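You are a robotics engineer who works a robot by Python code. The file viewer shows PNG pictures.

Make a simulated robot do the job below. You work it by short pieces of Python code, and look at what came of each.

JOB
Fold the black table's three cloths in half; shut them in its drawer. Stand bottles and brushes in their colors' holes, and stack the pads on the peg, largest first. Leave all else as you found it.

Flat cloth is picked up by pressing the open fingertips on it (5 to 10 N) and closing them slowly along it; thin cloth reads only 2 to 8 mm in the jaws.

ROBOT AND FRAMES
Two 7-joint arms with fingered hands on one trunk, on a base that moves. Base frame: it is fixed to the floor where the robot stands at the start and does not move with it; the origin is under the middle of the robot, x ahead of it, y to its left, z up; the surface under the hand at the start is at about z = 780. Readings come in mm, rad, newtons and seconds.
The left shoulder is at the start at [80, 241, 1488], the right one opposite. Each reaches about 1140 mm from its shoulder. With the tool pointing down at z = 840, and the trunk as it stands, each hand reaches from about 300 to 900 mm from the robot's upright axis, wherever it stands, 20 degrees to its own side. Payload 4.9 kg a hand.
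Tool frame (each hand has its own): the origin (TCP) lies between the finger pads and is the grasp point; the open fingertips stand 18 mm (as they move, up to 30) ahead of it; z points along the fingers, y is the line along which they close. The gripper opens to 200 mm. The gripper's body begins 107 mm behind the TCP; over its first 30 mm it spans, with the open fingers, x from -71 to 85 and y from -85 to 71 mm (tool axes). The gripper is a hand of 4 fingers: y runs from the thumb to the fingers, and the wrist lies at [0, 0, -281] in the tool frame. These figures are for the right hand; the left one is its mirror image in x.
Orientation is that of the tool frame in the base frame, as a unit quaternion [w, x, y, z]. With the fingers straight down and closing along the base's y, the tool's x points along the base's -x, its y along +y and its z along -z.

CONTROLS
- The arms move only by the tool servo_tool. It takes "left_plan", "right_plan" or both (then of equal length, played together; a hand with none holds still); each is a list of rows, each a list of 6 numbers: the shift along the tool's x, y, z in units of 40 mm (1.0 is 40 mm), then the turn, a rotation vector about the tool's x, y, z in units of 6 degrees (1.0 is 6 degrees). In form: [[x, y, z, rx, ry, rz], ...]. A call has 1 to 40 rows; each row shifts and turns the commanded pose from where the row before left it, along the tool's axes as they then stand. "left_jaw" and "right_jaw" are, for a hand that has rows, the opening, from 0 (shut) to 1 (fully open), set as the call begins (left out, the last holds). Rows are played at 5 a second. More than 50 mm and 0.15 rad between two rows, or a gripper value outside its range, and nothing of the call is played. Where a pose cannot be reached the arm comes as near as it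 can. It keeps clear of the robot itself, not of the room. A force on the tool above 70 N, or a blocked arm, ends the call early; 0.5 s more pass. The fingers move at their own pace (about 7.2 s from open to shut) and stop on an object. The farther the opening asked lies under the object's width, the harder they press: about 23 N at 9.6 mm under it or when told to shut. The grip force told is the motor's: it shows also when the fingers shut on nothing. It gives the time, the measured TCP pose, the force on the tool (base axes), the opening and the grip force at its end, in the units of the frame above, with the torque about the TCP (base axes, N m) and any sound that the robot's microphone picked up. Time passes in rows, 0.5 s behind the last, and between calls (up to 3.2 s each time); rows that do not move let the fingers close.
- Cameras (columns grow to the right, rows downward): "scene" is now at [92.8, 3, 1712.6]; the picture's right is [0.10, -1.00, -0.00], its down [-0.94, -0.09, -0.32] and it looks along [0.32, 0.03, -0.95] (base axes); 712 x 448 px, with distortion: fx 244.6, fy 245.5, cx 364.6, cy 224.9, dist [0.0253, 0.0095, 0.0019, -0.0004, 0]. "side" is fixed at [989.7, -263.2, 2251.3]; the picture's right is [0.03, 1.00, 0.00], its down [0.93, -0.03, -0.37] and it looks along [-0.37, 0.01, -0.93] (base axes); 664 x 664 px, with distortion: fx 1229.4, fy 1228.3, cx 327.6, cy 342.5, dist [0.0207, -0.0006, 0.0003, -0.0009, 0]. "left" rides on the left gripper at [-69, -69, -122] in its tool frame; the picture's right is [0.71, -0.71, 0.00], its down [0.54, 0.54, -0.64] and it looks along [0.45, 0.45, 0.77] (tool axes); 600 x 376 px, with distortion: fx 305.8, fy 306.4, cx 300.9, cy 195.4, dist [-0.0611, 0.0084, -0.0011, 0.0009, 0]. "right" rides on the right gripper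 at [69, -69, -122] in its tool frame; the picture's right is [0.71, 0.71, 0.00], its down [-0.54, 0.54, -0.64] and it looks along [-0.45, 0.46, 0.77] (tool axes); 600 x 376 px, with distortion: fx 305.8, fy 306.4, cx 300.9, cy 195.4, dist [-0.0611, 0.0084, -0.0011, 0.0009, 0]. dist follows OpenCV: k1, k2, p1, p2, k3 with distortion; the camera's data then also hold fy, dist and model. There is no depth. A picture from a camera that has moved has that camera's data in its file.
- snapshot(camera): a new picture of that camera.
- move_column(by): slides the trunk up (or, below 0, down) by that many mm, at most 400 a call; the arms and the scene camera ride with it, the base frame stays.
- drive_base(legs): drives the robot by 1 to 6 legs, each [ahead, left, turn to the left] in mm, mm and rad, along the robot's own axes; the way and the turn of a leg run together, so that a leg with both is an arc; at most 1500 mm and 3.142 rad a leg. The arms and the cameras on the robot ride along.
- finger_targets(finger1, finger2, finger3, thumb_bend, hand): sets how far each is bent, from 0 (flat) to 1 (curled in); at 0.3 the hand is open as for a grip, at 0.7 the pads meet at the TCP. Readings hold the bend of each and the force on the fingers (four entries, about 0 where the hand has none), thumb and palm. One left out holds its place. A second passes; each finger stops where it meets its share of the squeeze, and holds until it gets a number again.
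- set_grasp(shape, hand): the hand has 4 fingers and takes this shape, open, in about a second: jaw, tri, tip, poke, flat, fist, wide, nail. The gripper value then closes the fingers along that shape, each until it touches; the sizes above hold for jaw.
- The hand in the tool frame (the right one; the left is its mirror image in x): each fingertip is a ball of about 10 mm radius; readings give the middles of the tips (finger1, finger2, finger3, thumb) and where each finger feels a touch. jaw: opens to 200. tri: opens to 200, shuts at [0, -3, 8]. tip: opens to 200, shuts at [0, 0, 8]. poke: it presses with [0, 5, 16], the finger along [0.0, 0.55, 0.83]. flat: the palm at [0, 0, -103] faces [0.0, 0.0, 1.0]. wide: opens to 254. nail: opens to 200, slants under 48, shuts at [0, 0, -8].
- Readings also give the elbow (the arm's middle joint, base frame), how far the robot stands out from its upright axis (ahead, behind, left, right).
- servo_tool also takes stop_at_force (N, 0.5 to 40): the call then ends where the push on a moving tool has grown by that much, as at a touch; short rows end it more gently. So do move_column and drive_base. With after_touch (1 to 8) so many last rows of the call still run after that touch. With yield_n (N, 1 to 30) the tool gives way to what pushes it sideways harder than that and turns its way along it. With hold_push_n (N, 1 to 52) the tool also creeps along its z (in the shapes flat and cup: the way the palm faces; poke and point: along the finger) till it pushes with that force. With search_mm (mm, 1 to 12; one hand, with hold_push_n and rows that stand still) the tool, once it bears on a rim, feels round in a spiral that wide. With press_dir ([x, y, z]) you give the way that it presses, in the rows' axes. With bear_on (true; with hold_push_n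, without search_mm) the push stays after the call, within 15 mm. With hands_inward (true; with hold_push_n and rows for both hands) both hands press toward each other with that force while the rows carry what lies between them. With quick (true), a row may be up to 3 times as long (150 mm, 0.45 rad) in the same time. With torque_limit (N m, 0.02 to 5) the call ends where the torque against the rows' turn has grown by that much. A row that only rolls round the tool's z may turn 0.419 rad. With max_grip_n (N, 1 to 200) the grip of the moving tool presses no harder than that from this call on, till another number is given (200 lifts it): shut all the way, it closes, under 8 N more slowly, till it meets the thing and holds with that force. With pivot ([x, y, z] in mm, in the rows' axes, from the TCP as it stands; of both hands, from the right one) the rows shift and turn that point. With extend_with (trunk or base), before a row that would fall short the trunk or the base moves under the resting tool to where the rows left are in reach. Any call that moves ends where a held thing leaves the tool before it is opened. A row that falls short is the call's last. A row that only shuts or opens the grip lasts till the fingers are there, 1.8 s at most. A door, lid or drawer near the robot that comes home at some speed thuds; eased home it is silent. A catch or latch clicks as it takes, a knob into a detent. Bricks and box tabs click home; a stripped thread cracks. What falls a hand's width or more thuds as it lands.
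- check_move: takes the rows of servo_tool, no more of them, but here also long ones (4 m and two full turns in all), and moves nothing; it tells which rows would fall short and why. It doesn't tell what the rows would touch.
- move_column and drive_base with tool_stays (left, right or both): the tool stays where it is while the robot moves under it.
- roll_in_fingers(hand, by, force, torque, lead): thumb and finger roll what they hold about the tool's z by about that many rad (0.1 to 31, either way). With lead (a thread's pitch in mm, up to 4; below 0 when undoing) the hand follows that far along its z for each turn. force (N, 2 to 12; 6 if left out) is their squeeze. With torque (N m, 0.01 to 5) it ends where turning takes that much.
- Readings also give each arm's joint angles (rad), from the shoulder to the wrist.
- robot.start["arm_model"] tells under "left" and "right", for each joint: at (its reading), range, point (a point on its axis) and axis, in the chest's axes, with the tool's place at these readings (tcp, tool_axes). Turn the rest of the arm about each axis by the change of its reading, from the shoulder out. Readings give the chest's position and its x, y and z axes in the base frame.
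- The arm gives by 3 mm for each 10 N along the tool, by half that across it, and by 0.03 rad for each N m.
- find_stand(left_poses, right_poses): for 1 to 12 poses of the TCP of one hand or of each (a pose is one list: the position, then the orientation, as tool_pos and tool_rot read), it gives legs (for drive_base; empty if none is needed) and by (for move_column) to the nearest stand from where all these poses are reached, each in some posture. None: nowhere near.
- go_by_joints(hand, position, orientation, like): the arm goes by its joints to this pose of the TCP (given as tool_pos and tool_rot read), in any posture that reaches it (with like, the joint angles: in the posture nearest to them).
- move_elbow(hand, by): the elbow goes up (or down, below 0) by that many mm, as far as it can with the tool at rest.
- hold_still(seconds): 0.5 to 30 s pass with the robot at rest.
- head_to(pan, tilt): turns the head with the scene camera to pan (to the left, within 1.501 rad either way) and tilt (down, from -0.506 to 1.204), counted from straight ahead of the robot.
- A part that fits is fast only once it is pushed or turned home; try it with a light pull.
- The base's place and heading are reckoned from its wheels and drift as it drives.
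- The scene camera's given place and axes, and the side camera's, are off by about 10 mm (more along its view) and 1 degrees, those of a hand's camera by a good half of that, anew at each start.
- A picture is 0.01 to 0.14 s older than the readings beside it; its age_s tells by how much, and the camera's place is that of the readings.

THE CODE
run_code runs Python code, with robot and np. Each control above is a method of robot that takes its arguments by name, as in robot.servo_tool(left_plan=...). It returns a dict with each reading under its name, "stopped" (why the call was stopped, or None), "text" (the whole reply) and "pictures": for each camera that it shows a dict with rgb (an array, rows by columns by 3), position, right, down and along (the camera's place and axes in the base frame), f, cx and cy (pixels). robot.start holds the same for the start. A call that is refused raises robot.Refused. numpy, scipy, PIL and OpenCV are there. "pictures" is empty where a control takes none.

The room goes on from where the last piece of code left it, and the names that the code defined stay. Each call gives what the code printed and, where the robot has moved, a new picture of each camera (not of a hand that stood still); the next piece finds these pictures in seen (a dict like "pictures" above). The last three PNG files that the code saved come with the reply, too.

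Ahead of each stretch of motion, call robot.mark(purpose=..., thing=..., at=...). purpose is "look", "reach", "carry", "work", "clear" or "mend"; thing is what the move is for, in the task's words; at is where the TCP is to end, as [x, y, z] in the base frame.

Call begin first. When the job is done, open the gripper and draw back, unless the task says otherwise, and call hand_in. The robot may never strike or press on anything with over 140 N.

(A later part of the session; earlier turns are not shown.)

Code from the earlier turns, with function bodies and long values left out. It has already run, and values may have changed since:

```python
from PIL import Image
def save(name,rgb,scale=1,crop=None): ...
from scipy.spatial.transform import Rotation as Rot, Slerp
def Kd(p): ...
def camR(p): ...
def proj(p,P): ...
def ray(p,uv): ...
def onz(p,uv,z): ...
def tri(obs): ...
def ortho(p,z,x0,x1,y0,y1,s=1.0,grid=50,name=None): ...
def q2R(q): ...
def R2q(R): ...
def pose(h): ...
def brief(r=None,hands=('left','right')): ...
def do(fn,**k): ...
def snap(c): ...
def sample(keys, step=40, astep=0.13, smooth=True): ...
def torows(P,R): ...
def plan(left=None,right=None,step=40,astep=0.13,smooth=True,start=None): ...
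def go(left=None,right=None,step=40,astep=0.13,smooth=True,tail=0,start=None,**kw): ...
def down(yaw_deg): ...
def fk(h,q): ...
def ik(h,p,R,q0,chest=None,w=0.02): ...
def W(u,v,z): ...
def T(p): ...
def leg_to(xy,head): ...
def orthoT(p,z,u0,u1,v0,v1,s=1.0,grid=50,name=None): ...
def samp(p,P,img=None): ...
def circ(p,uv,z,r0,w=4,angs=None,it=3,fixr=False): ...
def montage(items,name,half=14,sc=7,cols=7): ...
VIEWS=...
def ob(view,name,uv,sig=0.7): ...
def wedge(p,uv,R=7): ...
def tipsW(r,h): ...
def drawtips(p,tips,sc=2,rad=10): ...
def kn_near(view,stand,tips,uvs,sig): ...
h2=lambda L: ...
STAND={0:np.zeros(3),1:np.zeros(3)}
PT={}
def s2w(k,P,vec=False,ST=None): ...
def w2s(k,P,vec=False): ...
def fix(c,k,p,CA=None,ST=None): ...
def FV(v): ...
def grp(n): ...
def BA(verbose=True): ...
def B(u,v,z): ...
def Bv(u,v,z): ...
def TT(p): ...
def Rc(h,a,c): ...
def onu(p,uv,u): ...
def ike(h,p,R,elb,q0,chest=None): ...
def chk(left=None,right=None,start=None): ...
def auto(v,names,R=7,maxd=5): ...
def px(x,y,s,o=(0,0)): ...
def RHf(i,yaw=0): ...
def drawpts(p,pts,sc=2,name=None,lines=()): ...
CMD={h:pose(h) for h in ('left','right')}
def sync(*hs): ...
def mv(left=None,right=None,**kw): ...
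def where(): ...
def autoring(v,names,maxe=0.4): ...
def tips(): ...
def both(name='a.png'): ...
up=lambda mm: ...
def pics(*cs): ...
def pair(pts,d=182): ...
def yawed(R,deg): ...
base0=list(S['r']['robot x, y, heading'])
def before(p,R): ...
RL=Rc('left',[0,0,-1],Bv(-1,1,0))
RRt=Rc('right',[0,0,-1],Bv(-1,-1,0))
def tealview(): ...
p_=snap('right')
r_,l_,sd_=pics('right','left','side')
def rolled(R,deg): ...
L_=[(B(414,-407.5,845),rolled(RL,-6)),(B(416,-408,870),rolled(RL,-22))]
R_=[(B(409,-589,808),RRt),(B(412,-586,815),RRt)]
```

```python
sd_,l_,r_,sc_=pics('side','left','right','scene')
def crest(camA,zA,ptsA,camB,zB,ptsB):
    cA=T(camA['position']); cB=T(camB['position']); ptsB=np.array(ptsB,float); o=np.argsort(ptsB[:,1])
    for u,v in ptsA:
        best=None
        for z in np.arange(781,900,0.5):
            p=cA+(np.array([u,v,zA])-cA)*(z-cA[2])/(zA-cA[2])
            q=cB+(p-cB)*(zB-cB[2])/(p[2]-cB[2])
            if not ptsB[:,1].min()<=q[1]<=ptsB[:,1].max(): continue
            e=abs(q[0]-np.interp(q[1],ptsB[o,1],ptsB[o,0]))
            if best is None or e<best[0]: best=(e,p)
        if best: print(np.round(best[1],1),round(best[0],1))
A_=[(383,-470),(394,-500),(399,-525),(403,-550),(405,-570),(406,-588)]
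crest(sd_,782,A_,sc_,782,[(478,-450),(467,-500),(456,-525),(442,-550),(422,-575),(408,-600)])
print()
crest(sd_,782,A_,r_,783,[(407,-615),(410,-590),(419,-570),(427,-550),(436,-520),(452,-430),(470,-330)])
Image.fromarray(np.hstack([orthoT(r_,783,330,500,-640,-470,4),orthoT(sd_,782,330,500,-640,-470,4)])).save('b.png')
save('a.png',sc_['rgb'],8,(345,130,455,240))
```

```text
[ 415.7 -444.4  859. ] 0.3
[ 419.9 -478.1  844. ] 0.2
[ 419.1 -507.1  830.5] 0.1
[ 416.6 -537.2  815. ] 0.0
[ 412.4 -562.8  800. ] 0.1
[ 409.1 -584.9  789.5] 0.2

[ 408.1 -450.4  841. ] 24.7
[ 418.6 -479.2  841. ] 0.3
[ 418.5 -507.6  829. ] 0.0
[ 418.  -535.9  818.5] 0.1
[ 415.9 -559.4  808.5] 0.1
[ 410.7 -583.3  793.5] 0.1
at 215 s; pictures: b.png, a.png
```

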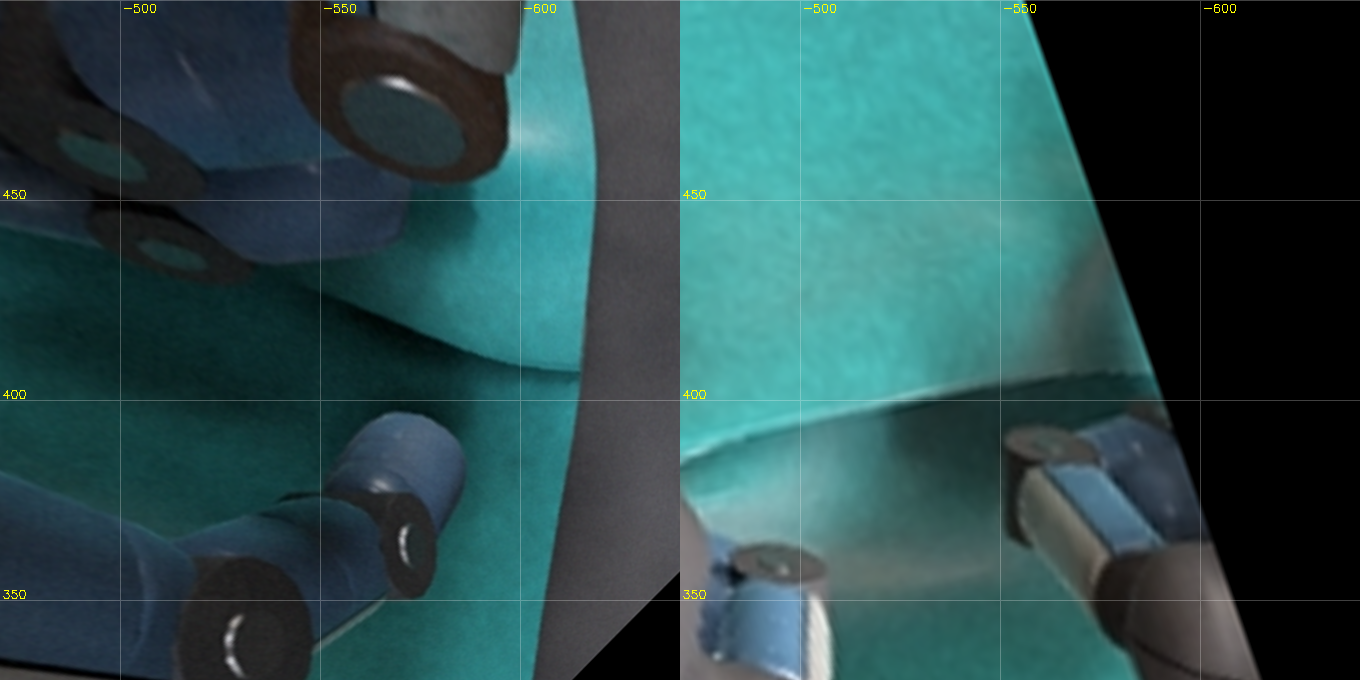

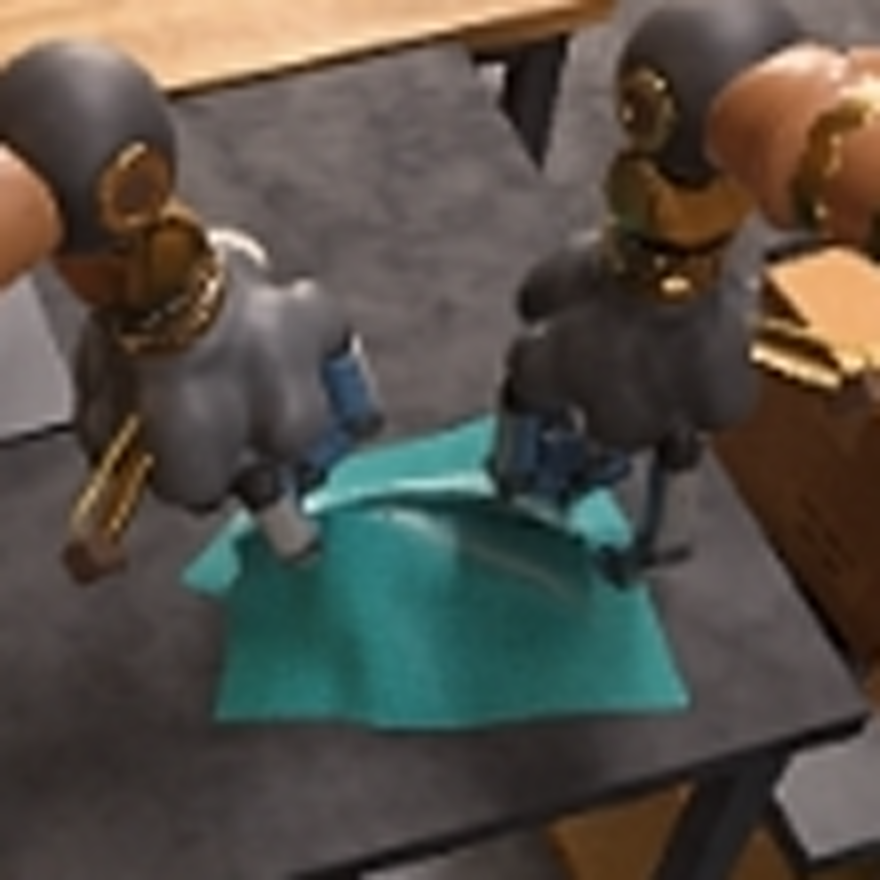

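```python
robot.mark(purpose='reach',thing='teal cloth',at=[float(x) for x in B(419,-550,802.5)])
r=mv(right=[(B(417,-560,811),RRt),(B(419,-550,802.5),RRt)],step=15)
tips()
do('finger_targets',hand='right',finger1=0.728,finger3=0.728)
tips(); where()
tealview()
```

```text
left [0.69, 0.86, 0.7, 1.0] [-11.5, 0.3, 7.6] [8.2, -0.2, 7.1] z 870.9 Fz -2.2 grip 0.1 [0.0, 0.1, 0.1, 0.0, 0.1, 0.0]
  right [0.6, 0.86, 0.6, 1.0] [33.7, -0.5, 7.9] [-35.7, 0.5, 8.0] z 803.3 Fz 0.6 grip 0.0 [0.0, 0.0, 0.0, 0.0, 0.0, 0.0]
  left [0.69, 0.87, 0.7, 1.0] [-11.5, 0.3, 7.6] [8.2, -0.2, 7.1] z 870.8 Fz -2.4 grip 0.1 [0.1, 0.0, 0.0, 0.0, 0.1, 0.0]
  right [0.68, 0.86, 0.68, 1.0] [14.9, 0.1, 8.4] [-14.9, -1.0, 7.5] z 803.2 Fz 0.4 grip 0.1 [0.0, 0.1, 0.0, 0.0, 0.0, 0.1]
t 217.8 stopped: None chest z 1409.5
  left at [ 416.1 -407.4  870.8] cmd [ 416. -408.  870.] rot err 0.4 F [ 0.3  0.3 -2.4] open 59.2 grip 0.1 ff [0.1, 0.0, 0.0, 0.0, 0.1, 0.0]
      q [0.375, 0.897, -1.321, 1.356, 0.998, -1.264, -0.398] elbow [ 226.8   73.1 1139. ]
  right at [ 419.4 -549.6  803.2] cmd [ 419.  -550.   802.5] rot err 0.0 F [-1.6 -1.   0.4] open 59.7 grip 0.1 ff [0.0, 0.1, 0.0, 0.0, 0.0, 0.1]
      q [0.485, 1.075, -1.545, 1.035, 1.121, -1.342, -1.295] elbow [  20.  -618.6 1198. ]
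at 218 s; pictures: scene, right, side, a.png, b.png
```

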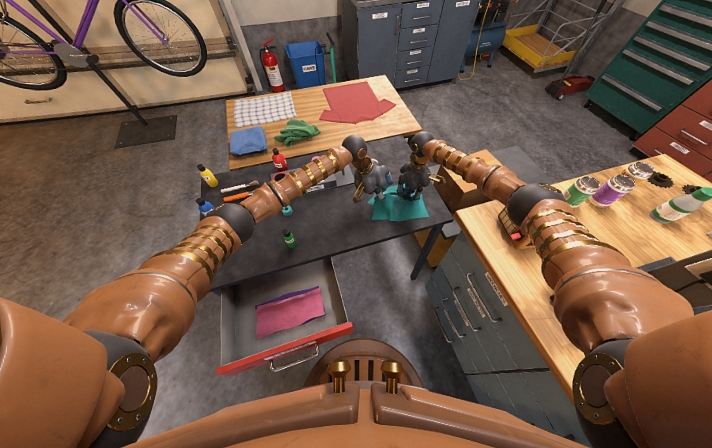

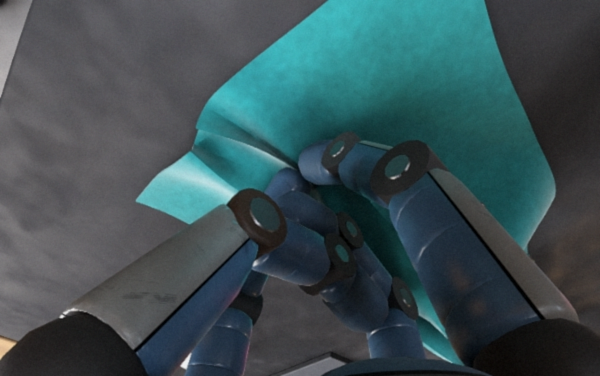

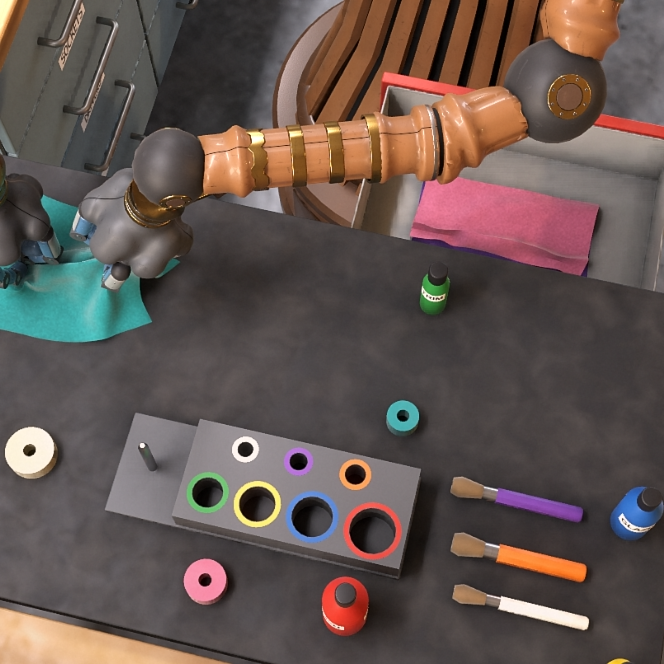

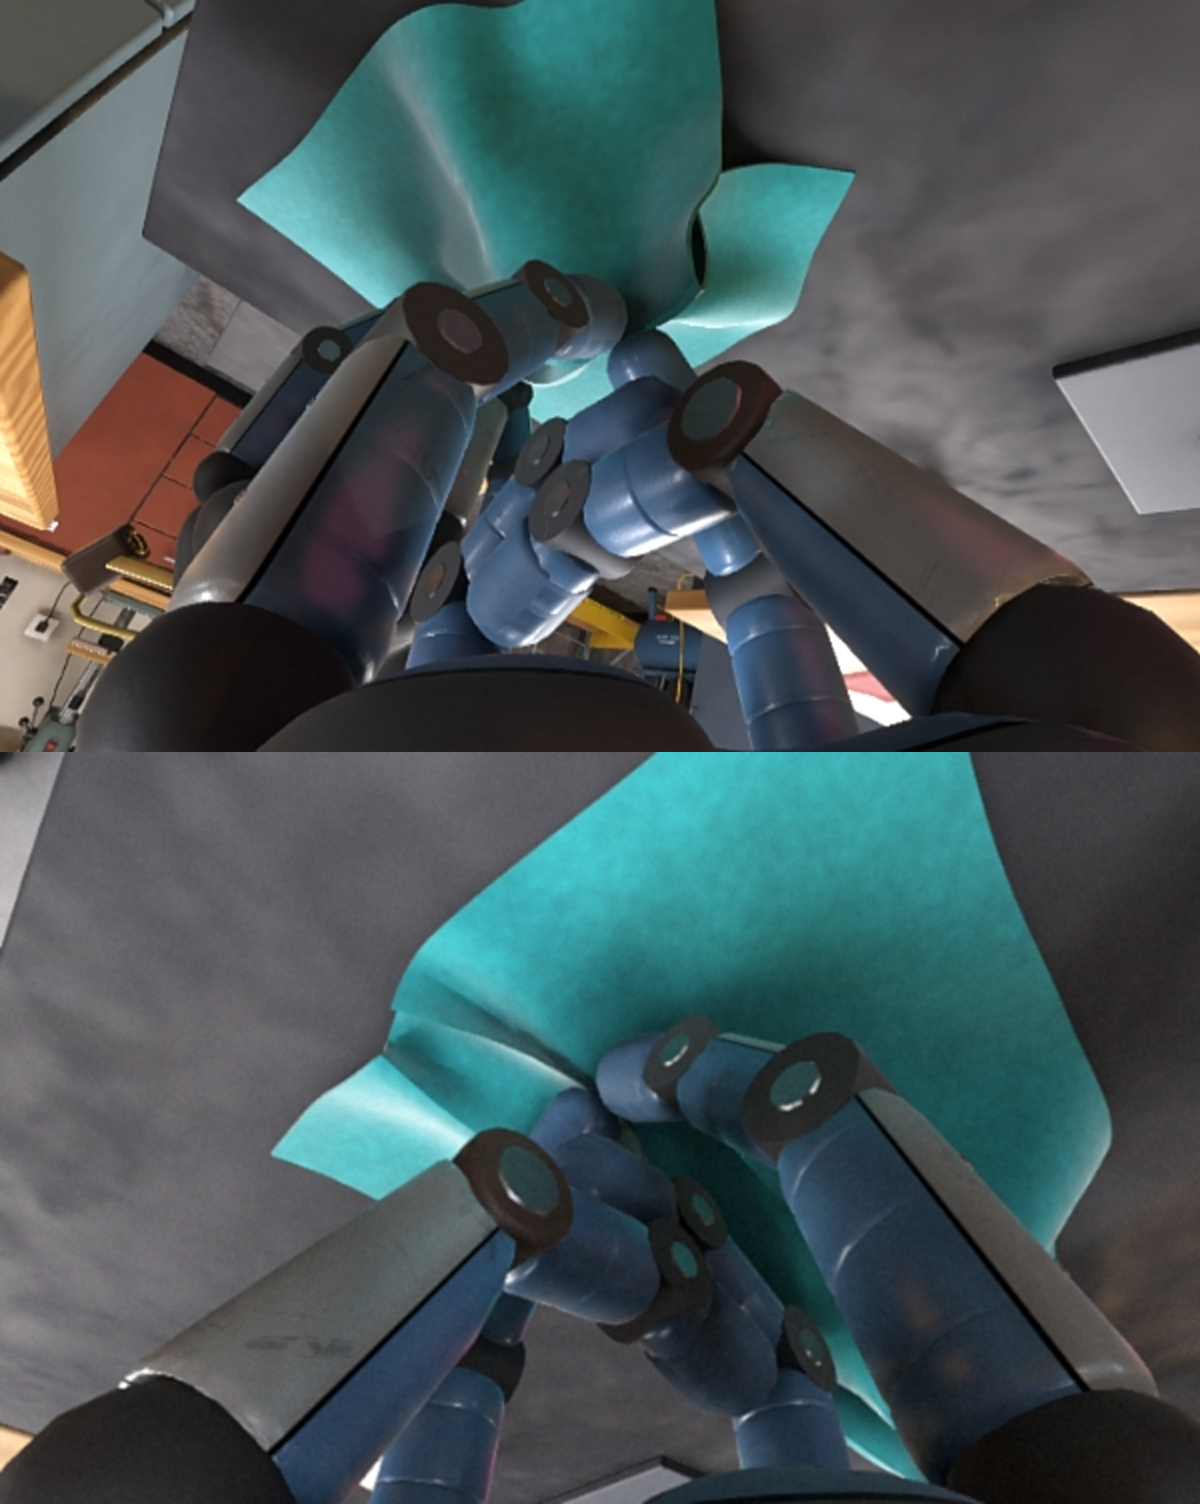

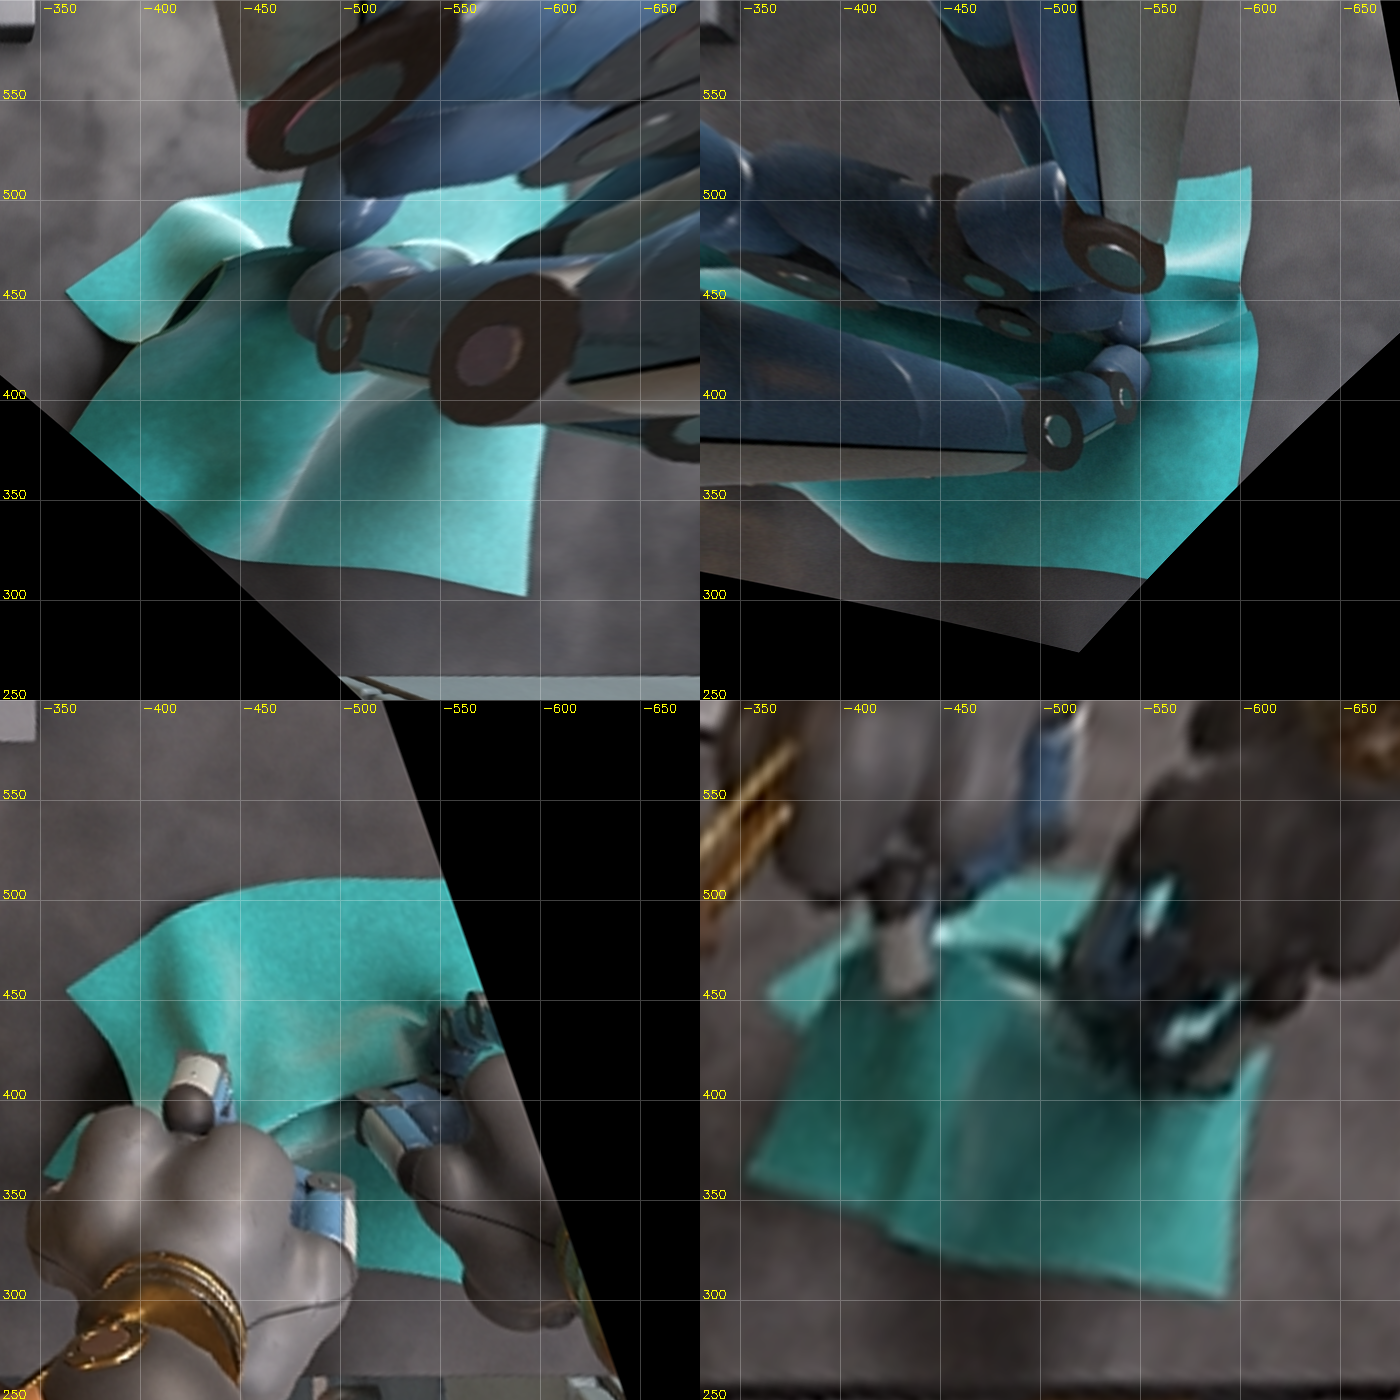

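```python
robot.mark(purpose='work',thing='teal cloth',at=[float(x) for x in B(417,-559,870)])
RL8,RR8=rolled(RL,-7),rolled(RRt,7)
r=mv(left=[(B(416,-408,870),rolled(RL,-20)),(B(416,-408,870),rolled(RL,-14)),(B(416,-408,870),RL8)],
     right=[(B(419,-551,815),RRt),(B(418,-556,840),rolled(RRt,3)),(B(416,-559,870),RR8)],step=14,astep=0.08)
tips(); where()
tealview()
```

```text
left [0.69, 0.86, 0.7, 1.0] [-11.5, 0.3, 7.6] [8.2, -0.2, 7.1] z 871.0 Fz 0.3 grip 0.0 [0.0, 0.0, 0.1, 0.0, 0.0, 0.0]
  right [0.7, 0.86, 0.7, 1.0] [9.7, 0.1, 7.6] [-8.7, -0.5, 6.7] z 870.4 Fz 1.2 grip 0.2 [0.1, 0.0, 0.1, 0.1, 0.0, 0.0]
t 220.1 stopped: None chest z 1408.7
  left at [ 416.  -408.1  871. ] cmd [ 416. -408.  870.] rot err 0.3 F [1.1 0.2 0.3] open 59.2 grip 0.0 ff [0.0, 0.0, 0.1, 0.0, 0.0, 0.0]
      q [0.213, 1.023, -1.356, 1.206, 1.018, -1.431, -0.319] elbow [ 248.8   11.8 1183. ]
  right at [ 416.6 -558.7  870.4] cmd [ 416. -559.  870.] rot err 0.2 F [-1.7 -0.9  1.2] open 57.7 grip 0.2 ff [0.1, 0.0, 0.1, 0.1, 0.0, 0.0]
      q [0.565, 1.122, -1.478, 1.121, 1.244, -1.424, -1.346] elbow [   5.  -650.7 1218. ]
at 220 s; pictures: scene, right, left, side, a.png, b.png
```

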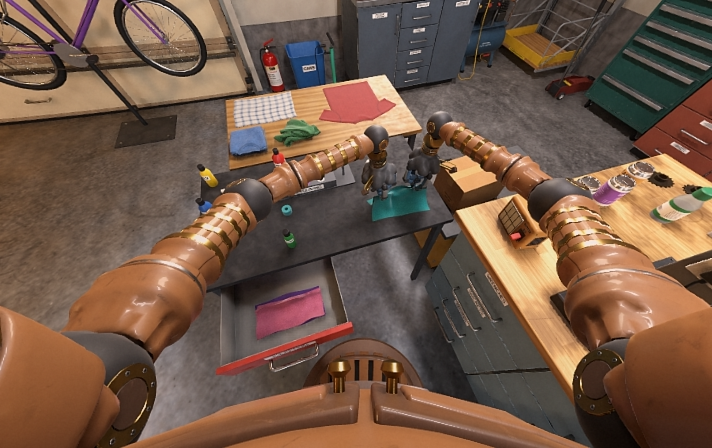

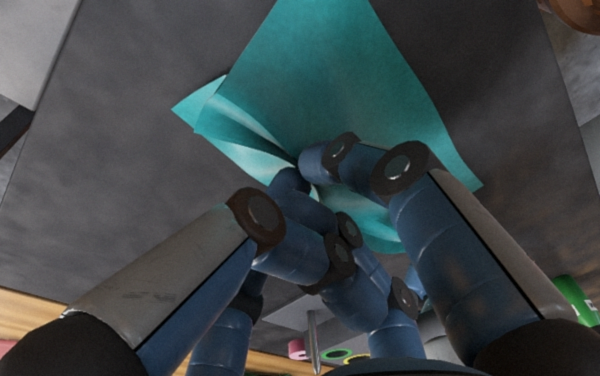

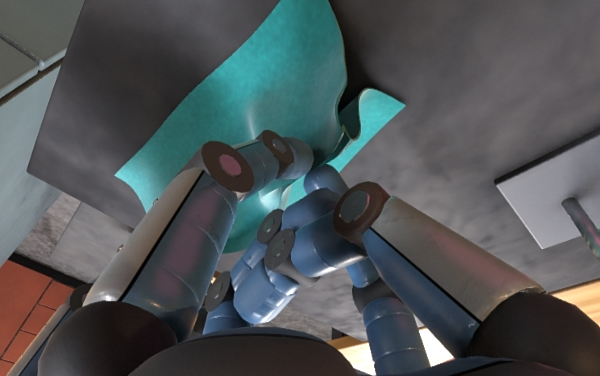

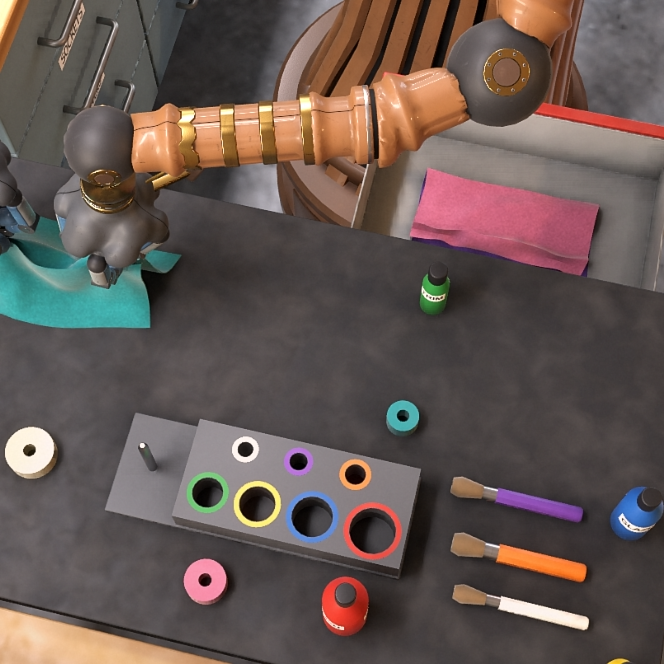

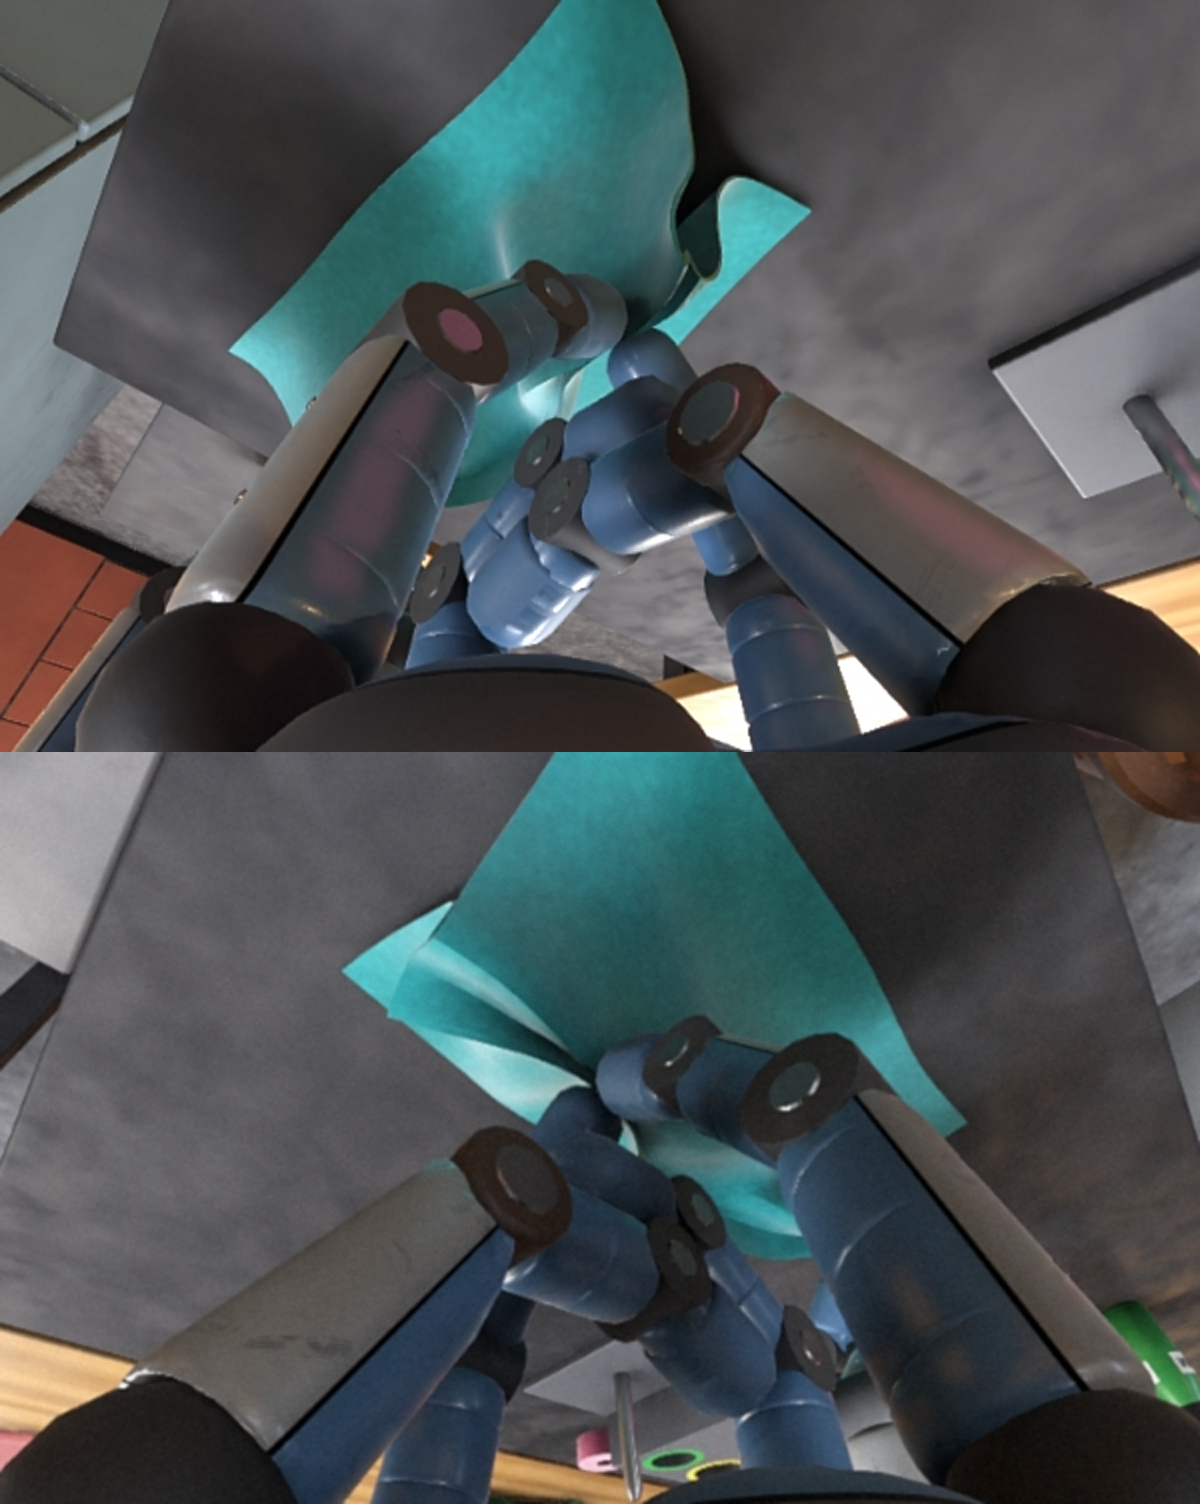

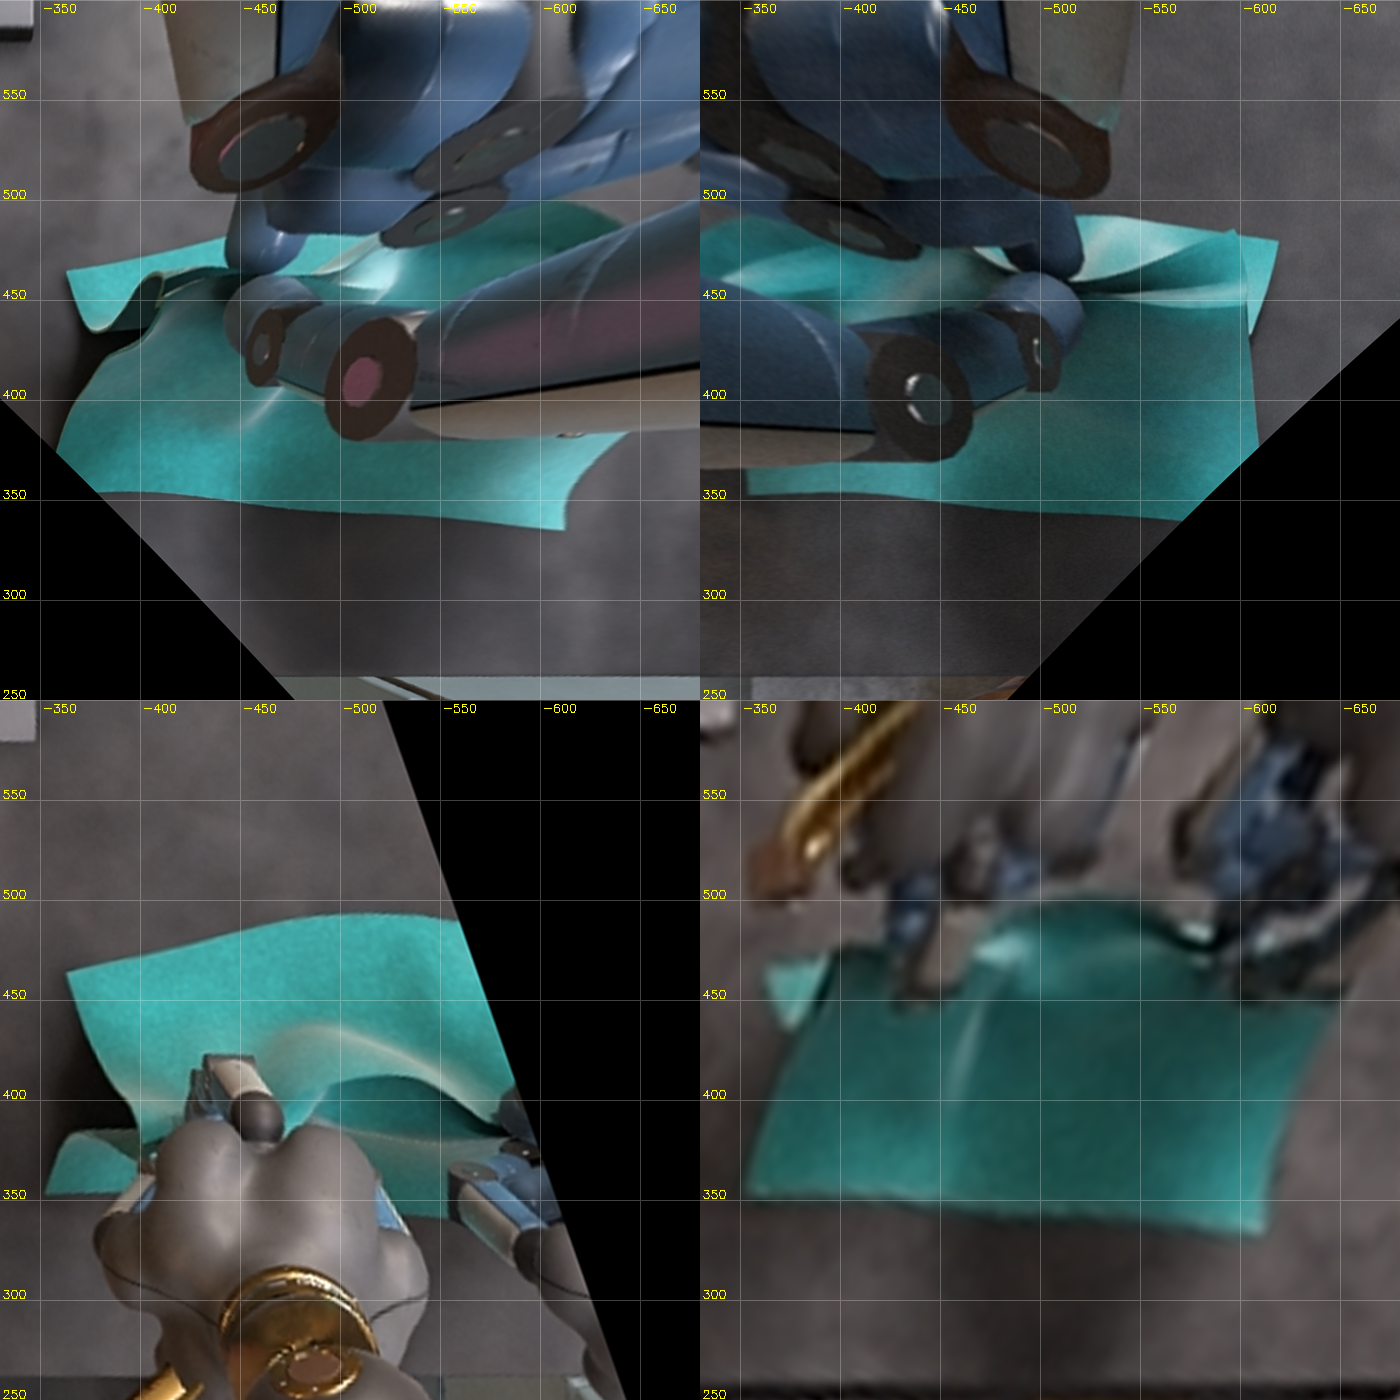

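```python
robot.mark(purpose='work',thing='teal cloth',at=[float(x) for x in B(412,-565,955)])
RL4,RR4=rolled(RL,-4),rolled(RRt,4)
r=mv(left=[(B(415,-404,900),rolled(RL,-5)),(B(412,-402,955),RL4)],
     right=[(B(415,-563,900),rolled(RRt,5)),(B(412,-565,955),RR4)],step=16,astep=0.08,tail=1)
tips(); where()
both()
save('b.png',snap('scene')['rgb'],8,(345,110,465,230))
save('c.png',snap('side')['rgb'],4,(0,130,220,380))
```

```text
left [0.69, 0.87, 0.7, 1.0] [-11.5, 0.3, 7.6] [8.2, -0.2, 7.1] z 955.3 Fz -1.6 grip 0.0 [0.1, 0.0, 0.0, 0.0, 0.0, 0.1]
  right [0.7, 0.86, 0.7, 1.0] [9.7, 0.1, 7.6] [-8.7, -0.5, 6.7] z 954.7 Fz 1.8 grip 0.0 [0.1, 0.0, 0.0, 0.0, 0.0, 0.0]
t 222.4 stopped: None chest z 1409.5
  left at [ 411.1 -401.4  955.3] cmd [ 412. -402.  955.] rot err 0.5 F [ 0.4  0.2 -1.6] open 59.2 grip 0.0 ff [0.1, 0.0, 0.0, 0.0, 0.0, 0.1]
      q [0.225, 1.11, -1.326, 1.316, 1.068, -1.59, -0.244] elbow [ 268.7   15.2 1220. ]
  right at [ 412.  -564.9  954.7] cmd [ 412. -565.  955.] rot err 0.2 F [-0.8 -0.3  1.8] open 58.0 grip 0.0 ff [0.1, 0.0, 0.0, 0.0, 0.0, 0.0]
      q [0.609, 1.21, -1.457, 1.272, 1.255, -1.541, -1.246] elbow [   1.4 -675.6 1256. ]
at 224 s; pictures: scene, right, left, side, a.png, b.png, c.png
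```

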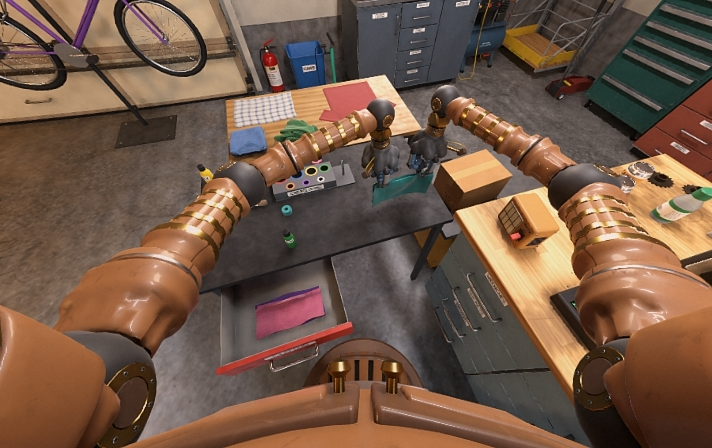

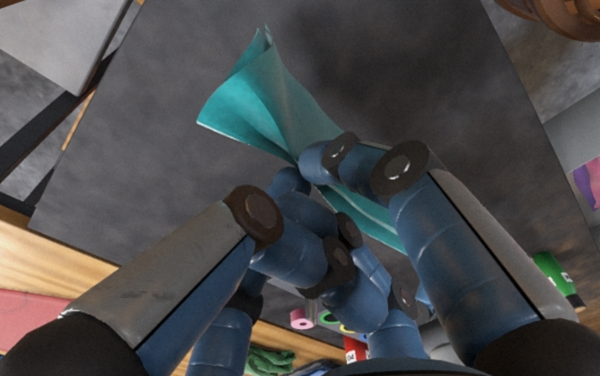

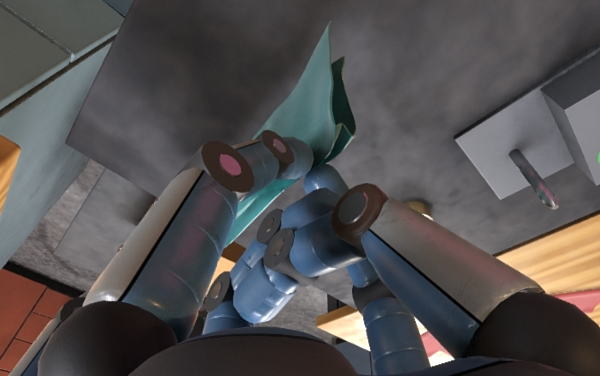

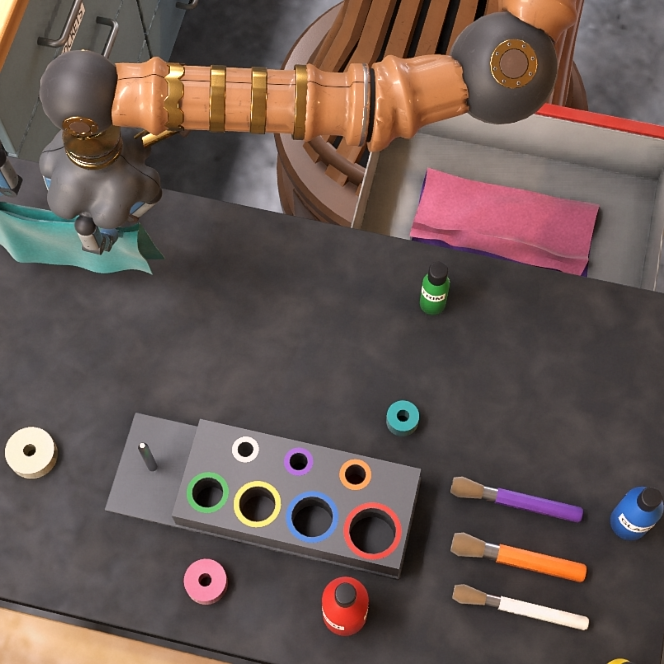

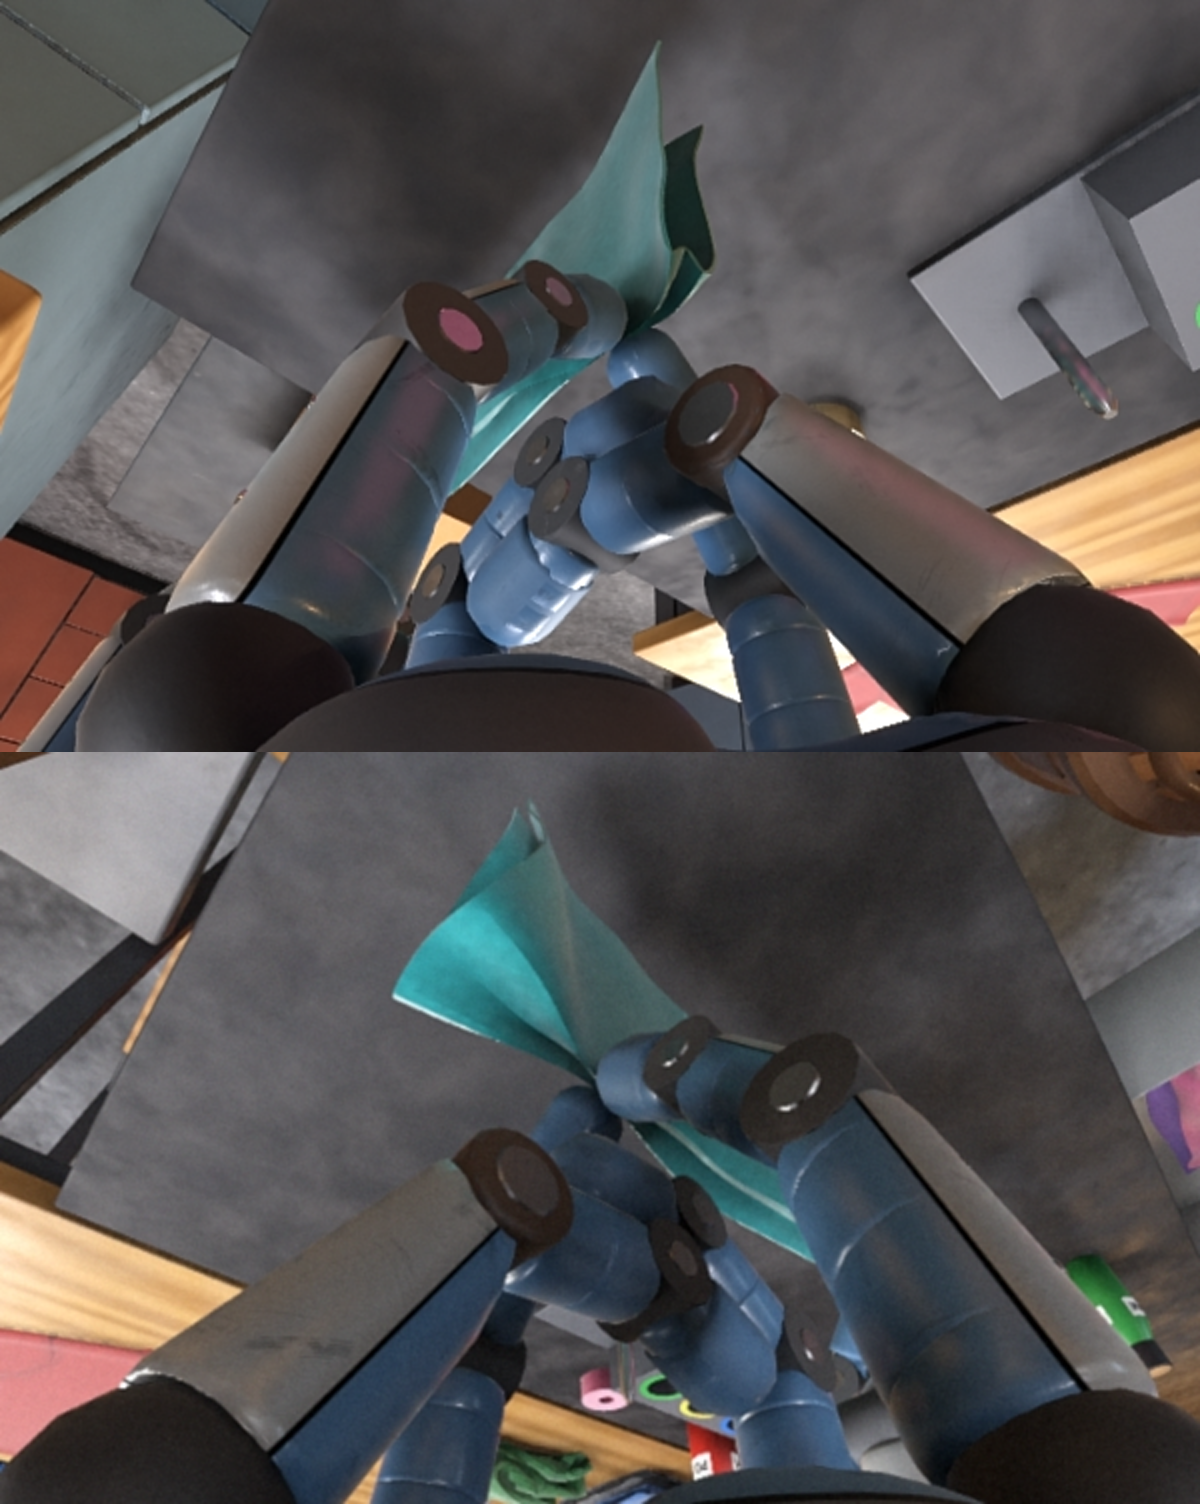

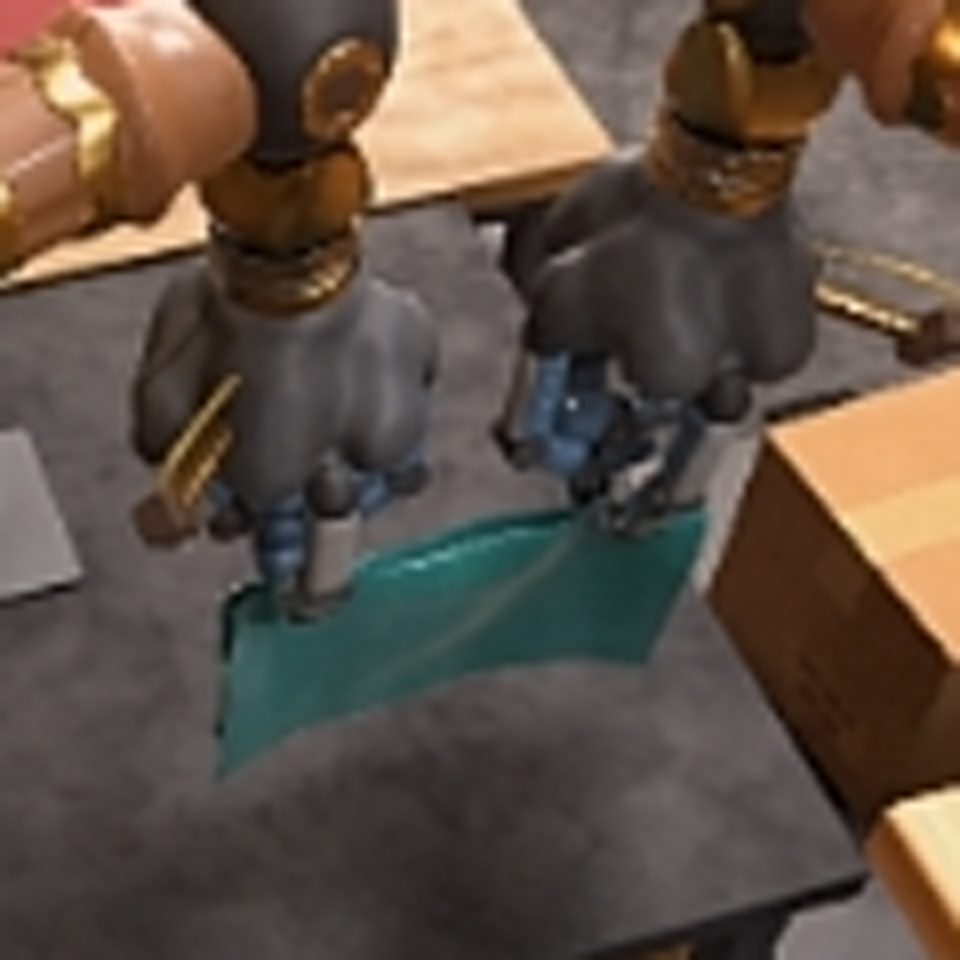

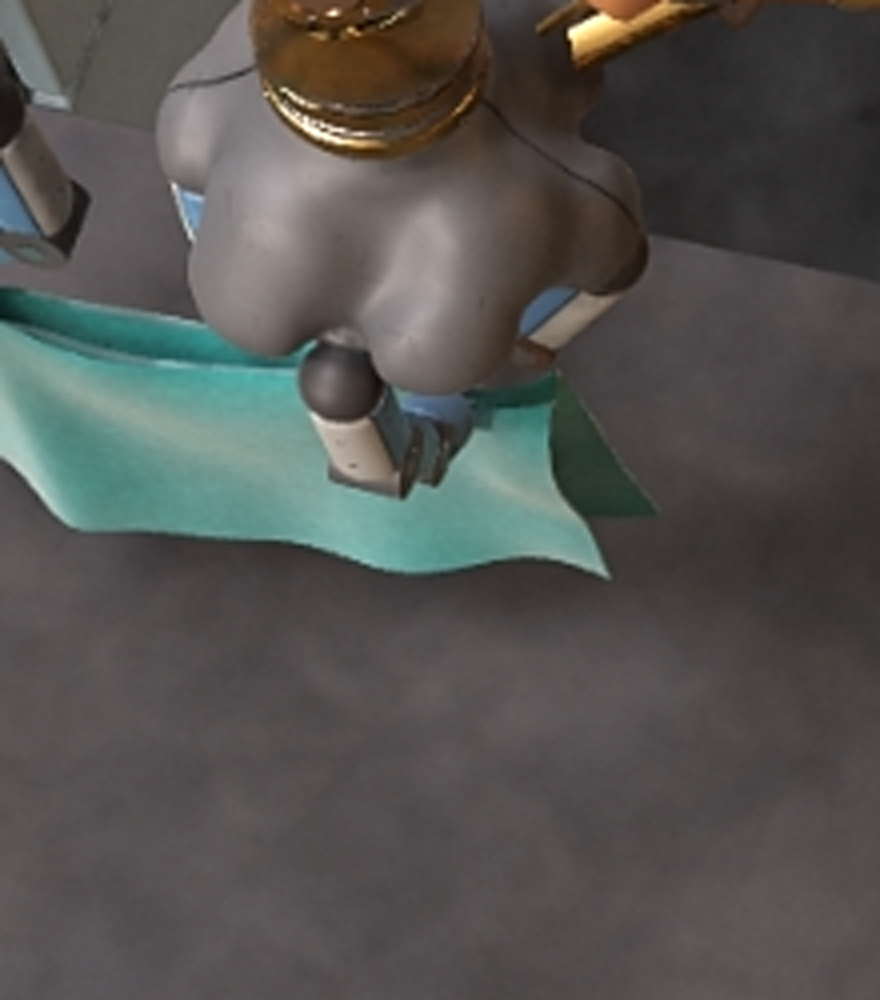

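```python
print(list(VIEWS), {k:np.round(T(v),1).tolist() for k,v in PT.items()}); print(STAND, base0)
```

```text
['side1', 'sc0', 'r0', 'l0', 'scp', 'sc1', 'r1', 'l1', 'l2', 'sc2', 'l5', 'r5', 'l7', 'r7', 'sc7', 'l6', 'r6'] {'h_l': [237.2, 145.2, 668.3], 'h_r': [235.4, -16.1, 676.5], 'p_l': [269.5, 143.3, 670.5], 'p_r': [269.1, -16.7, 670.7], 'pi_fl': [552.4, -50.7, 781.9], 'pi_fr': [544.3, -311.1, 781.7], 'pi_nl': [289.2, -39.0, 781.9], 'pi_nr': [281.1, -299.9, 781.9], 'pl_fr': [705.1, -350.3, 765.9], 'pl_nr': [581.4, -345.9, 787.7], 'pu_fr': [551.0, 15.8, 781.7], 'pu_nl': [282.5, 274.0, 782.0], 'pu_nr': [287.8, 13.9, 782.1], 'ring_blue': [670.4, -94.1, 830.7], 'ring_green': [670.5, -222.3, 830.7], 'ring_orange': [608.4, -56.1, 830.5], 'ring_purple': [608.4, -126.1, 830.7], 'ring_red': [670.4, -21.1, 830.6], 'ring_white': [608.5, -192.0, 830.7], 'ring_yellow': [670.4, -160.9, 830.7], 'tb_nl': [260.9, 338.6, 779.4], 'te_fl': [548.2, -366.5, 784.0], 'te_nl': [284.9, -364.0, 782.0], 'te_nr': [286.2, -625.0, 782.0], 'cap_green': [345.5, -12.2, 886.2], 'd_br': [269.8, -156.1, 632.6], 'peg': [644.2, -303.8, 875.3], 'pu_fl': [547.8, 275.6, 782.0], 'te_fr': [549.4, -626.1, 781.9]}
{0: array([0., 0., 0.]), 1: array([ 1.5, -0.9, -5.8]), 2: array([ 1. , -2.7, -6.2])} [-340.0, -16.5, -0.24]
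at 224 s; pictures: none, as the robot has not moved
```

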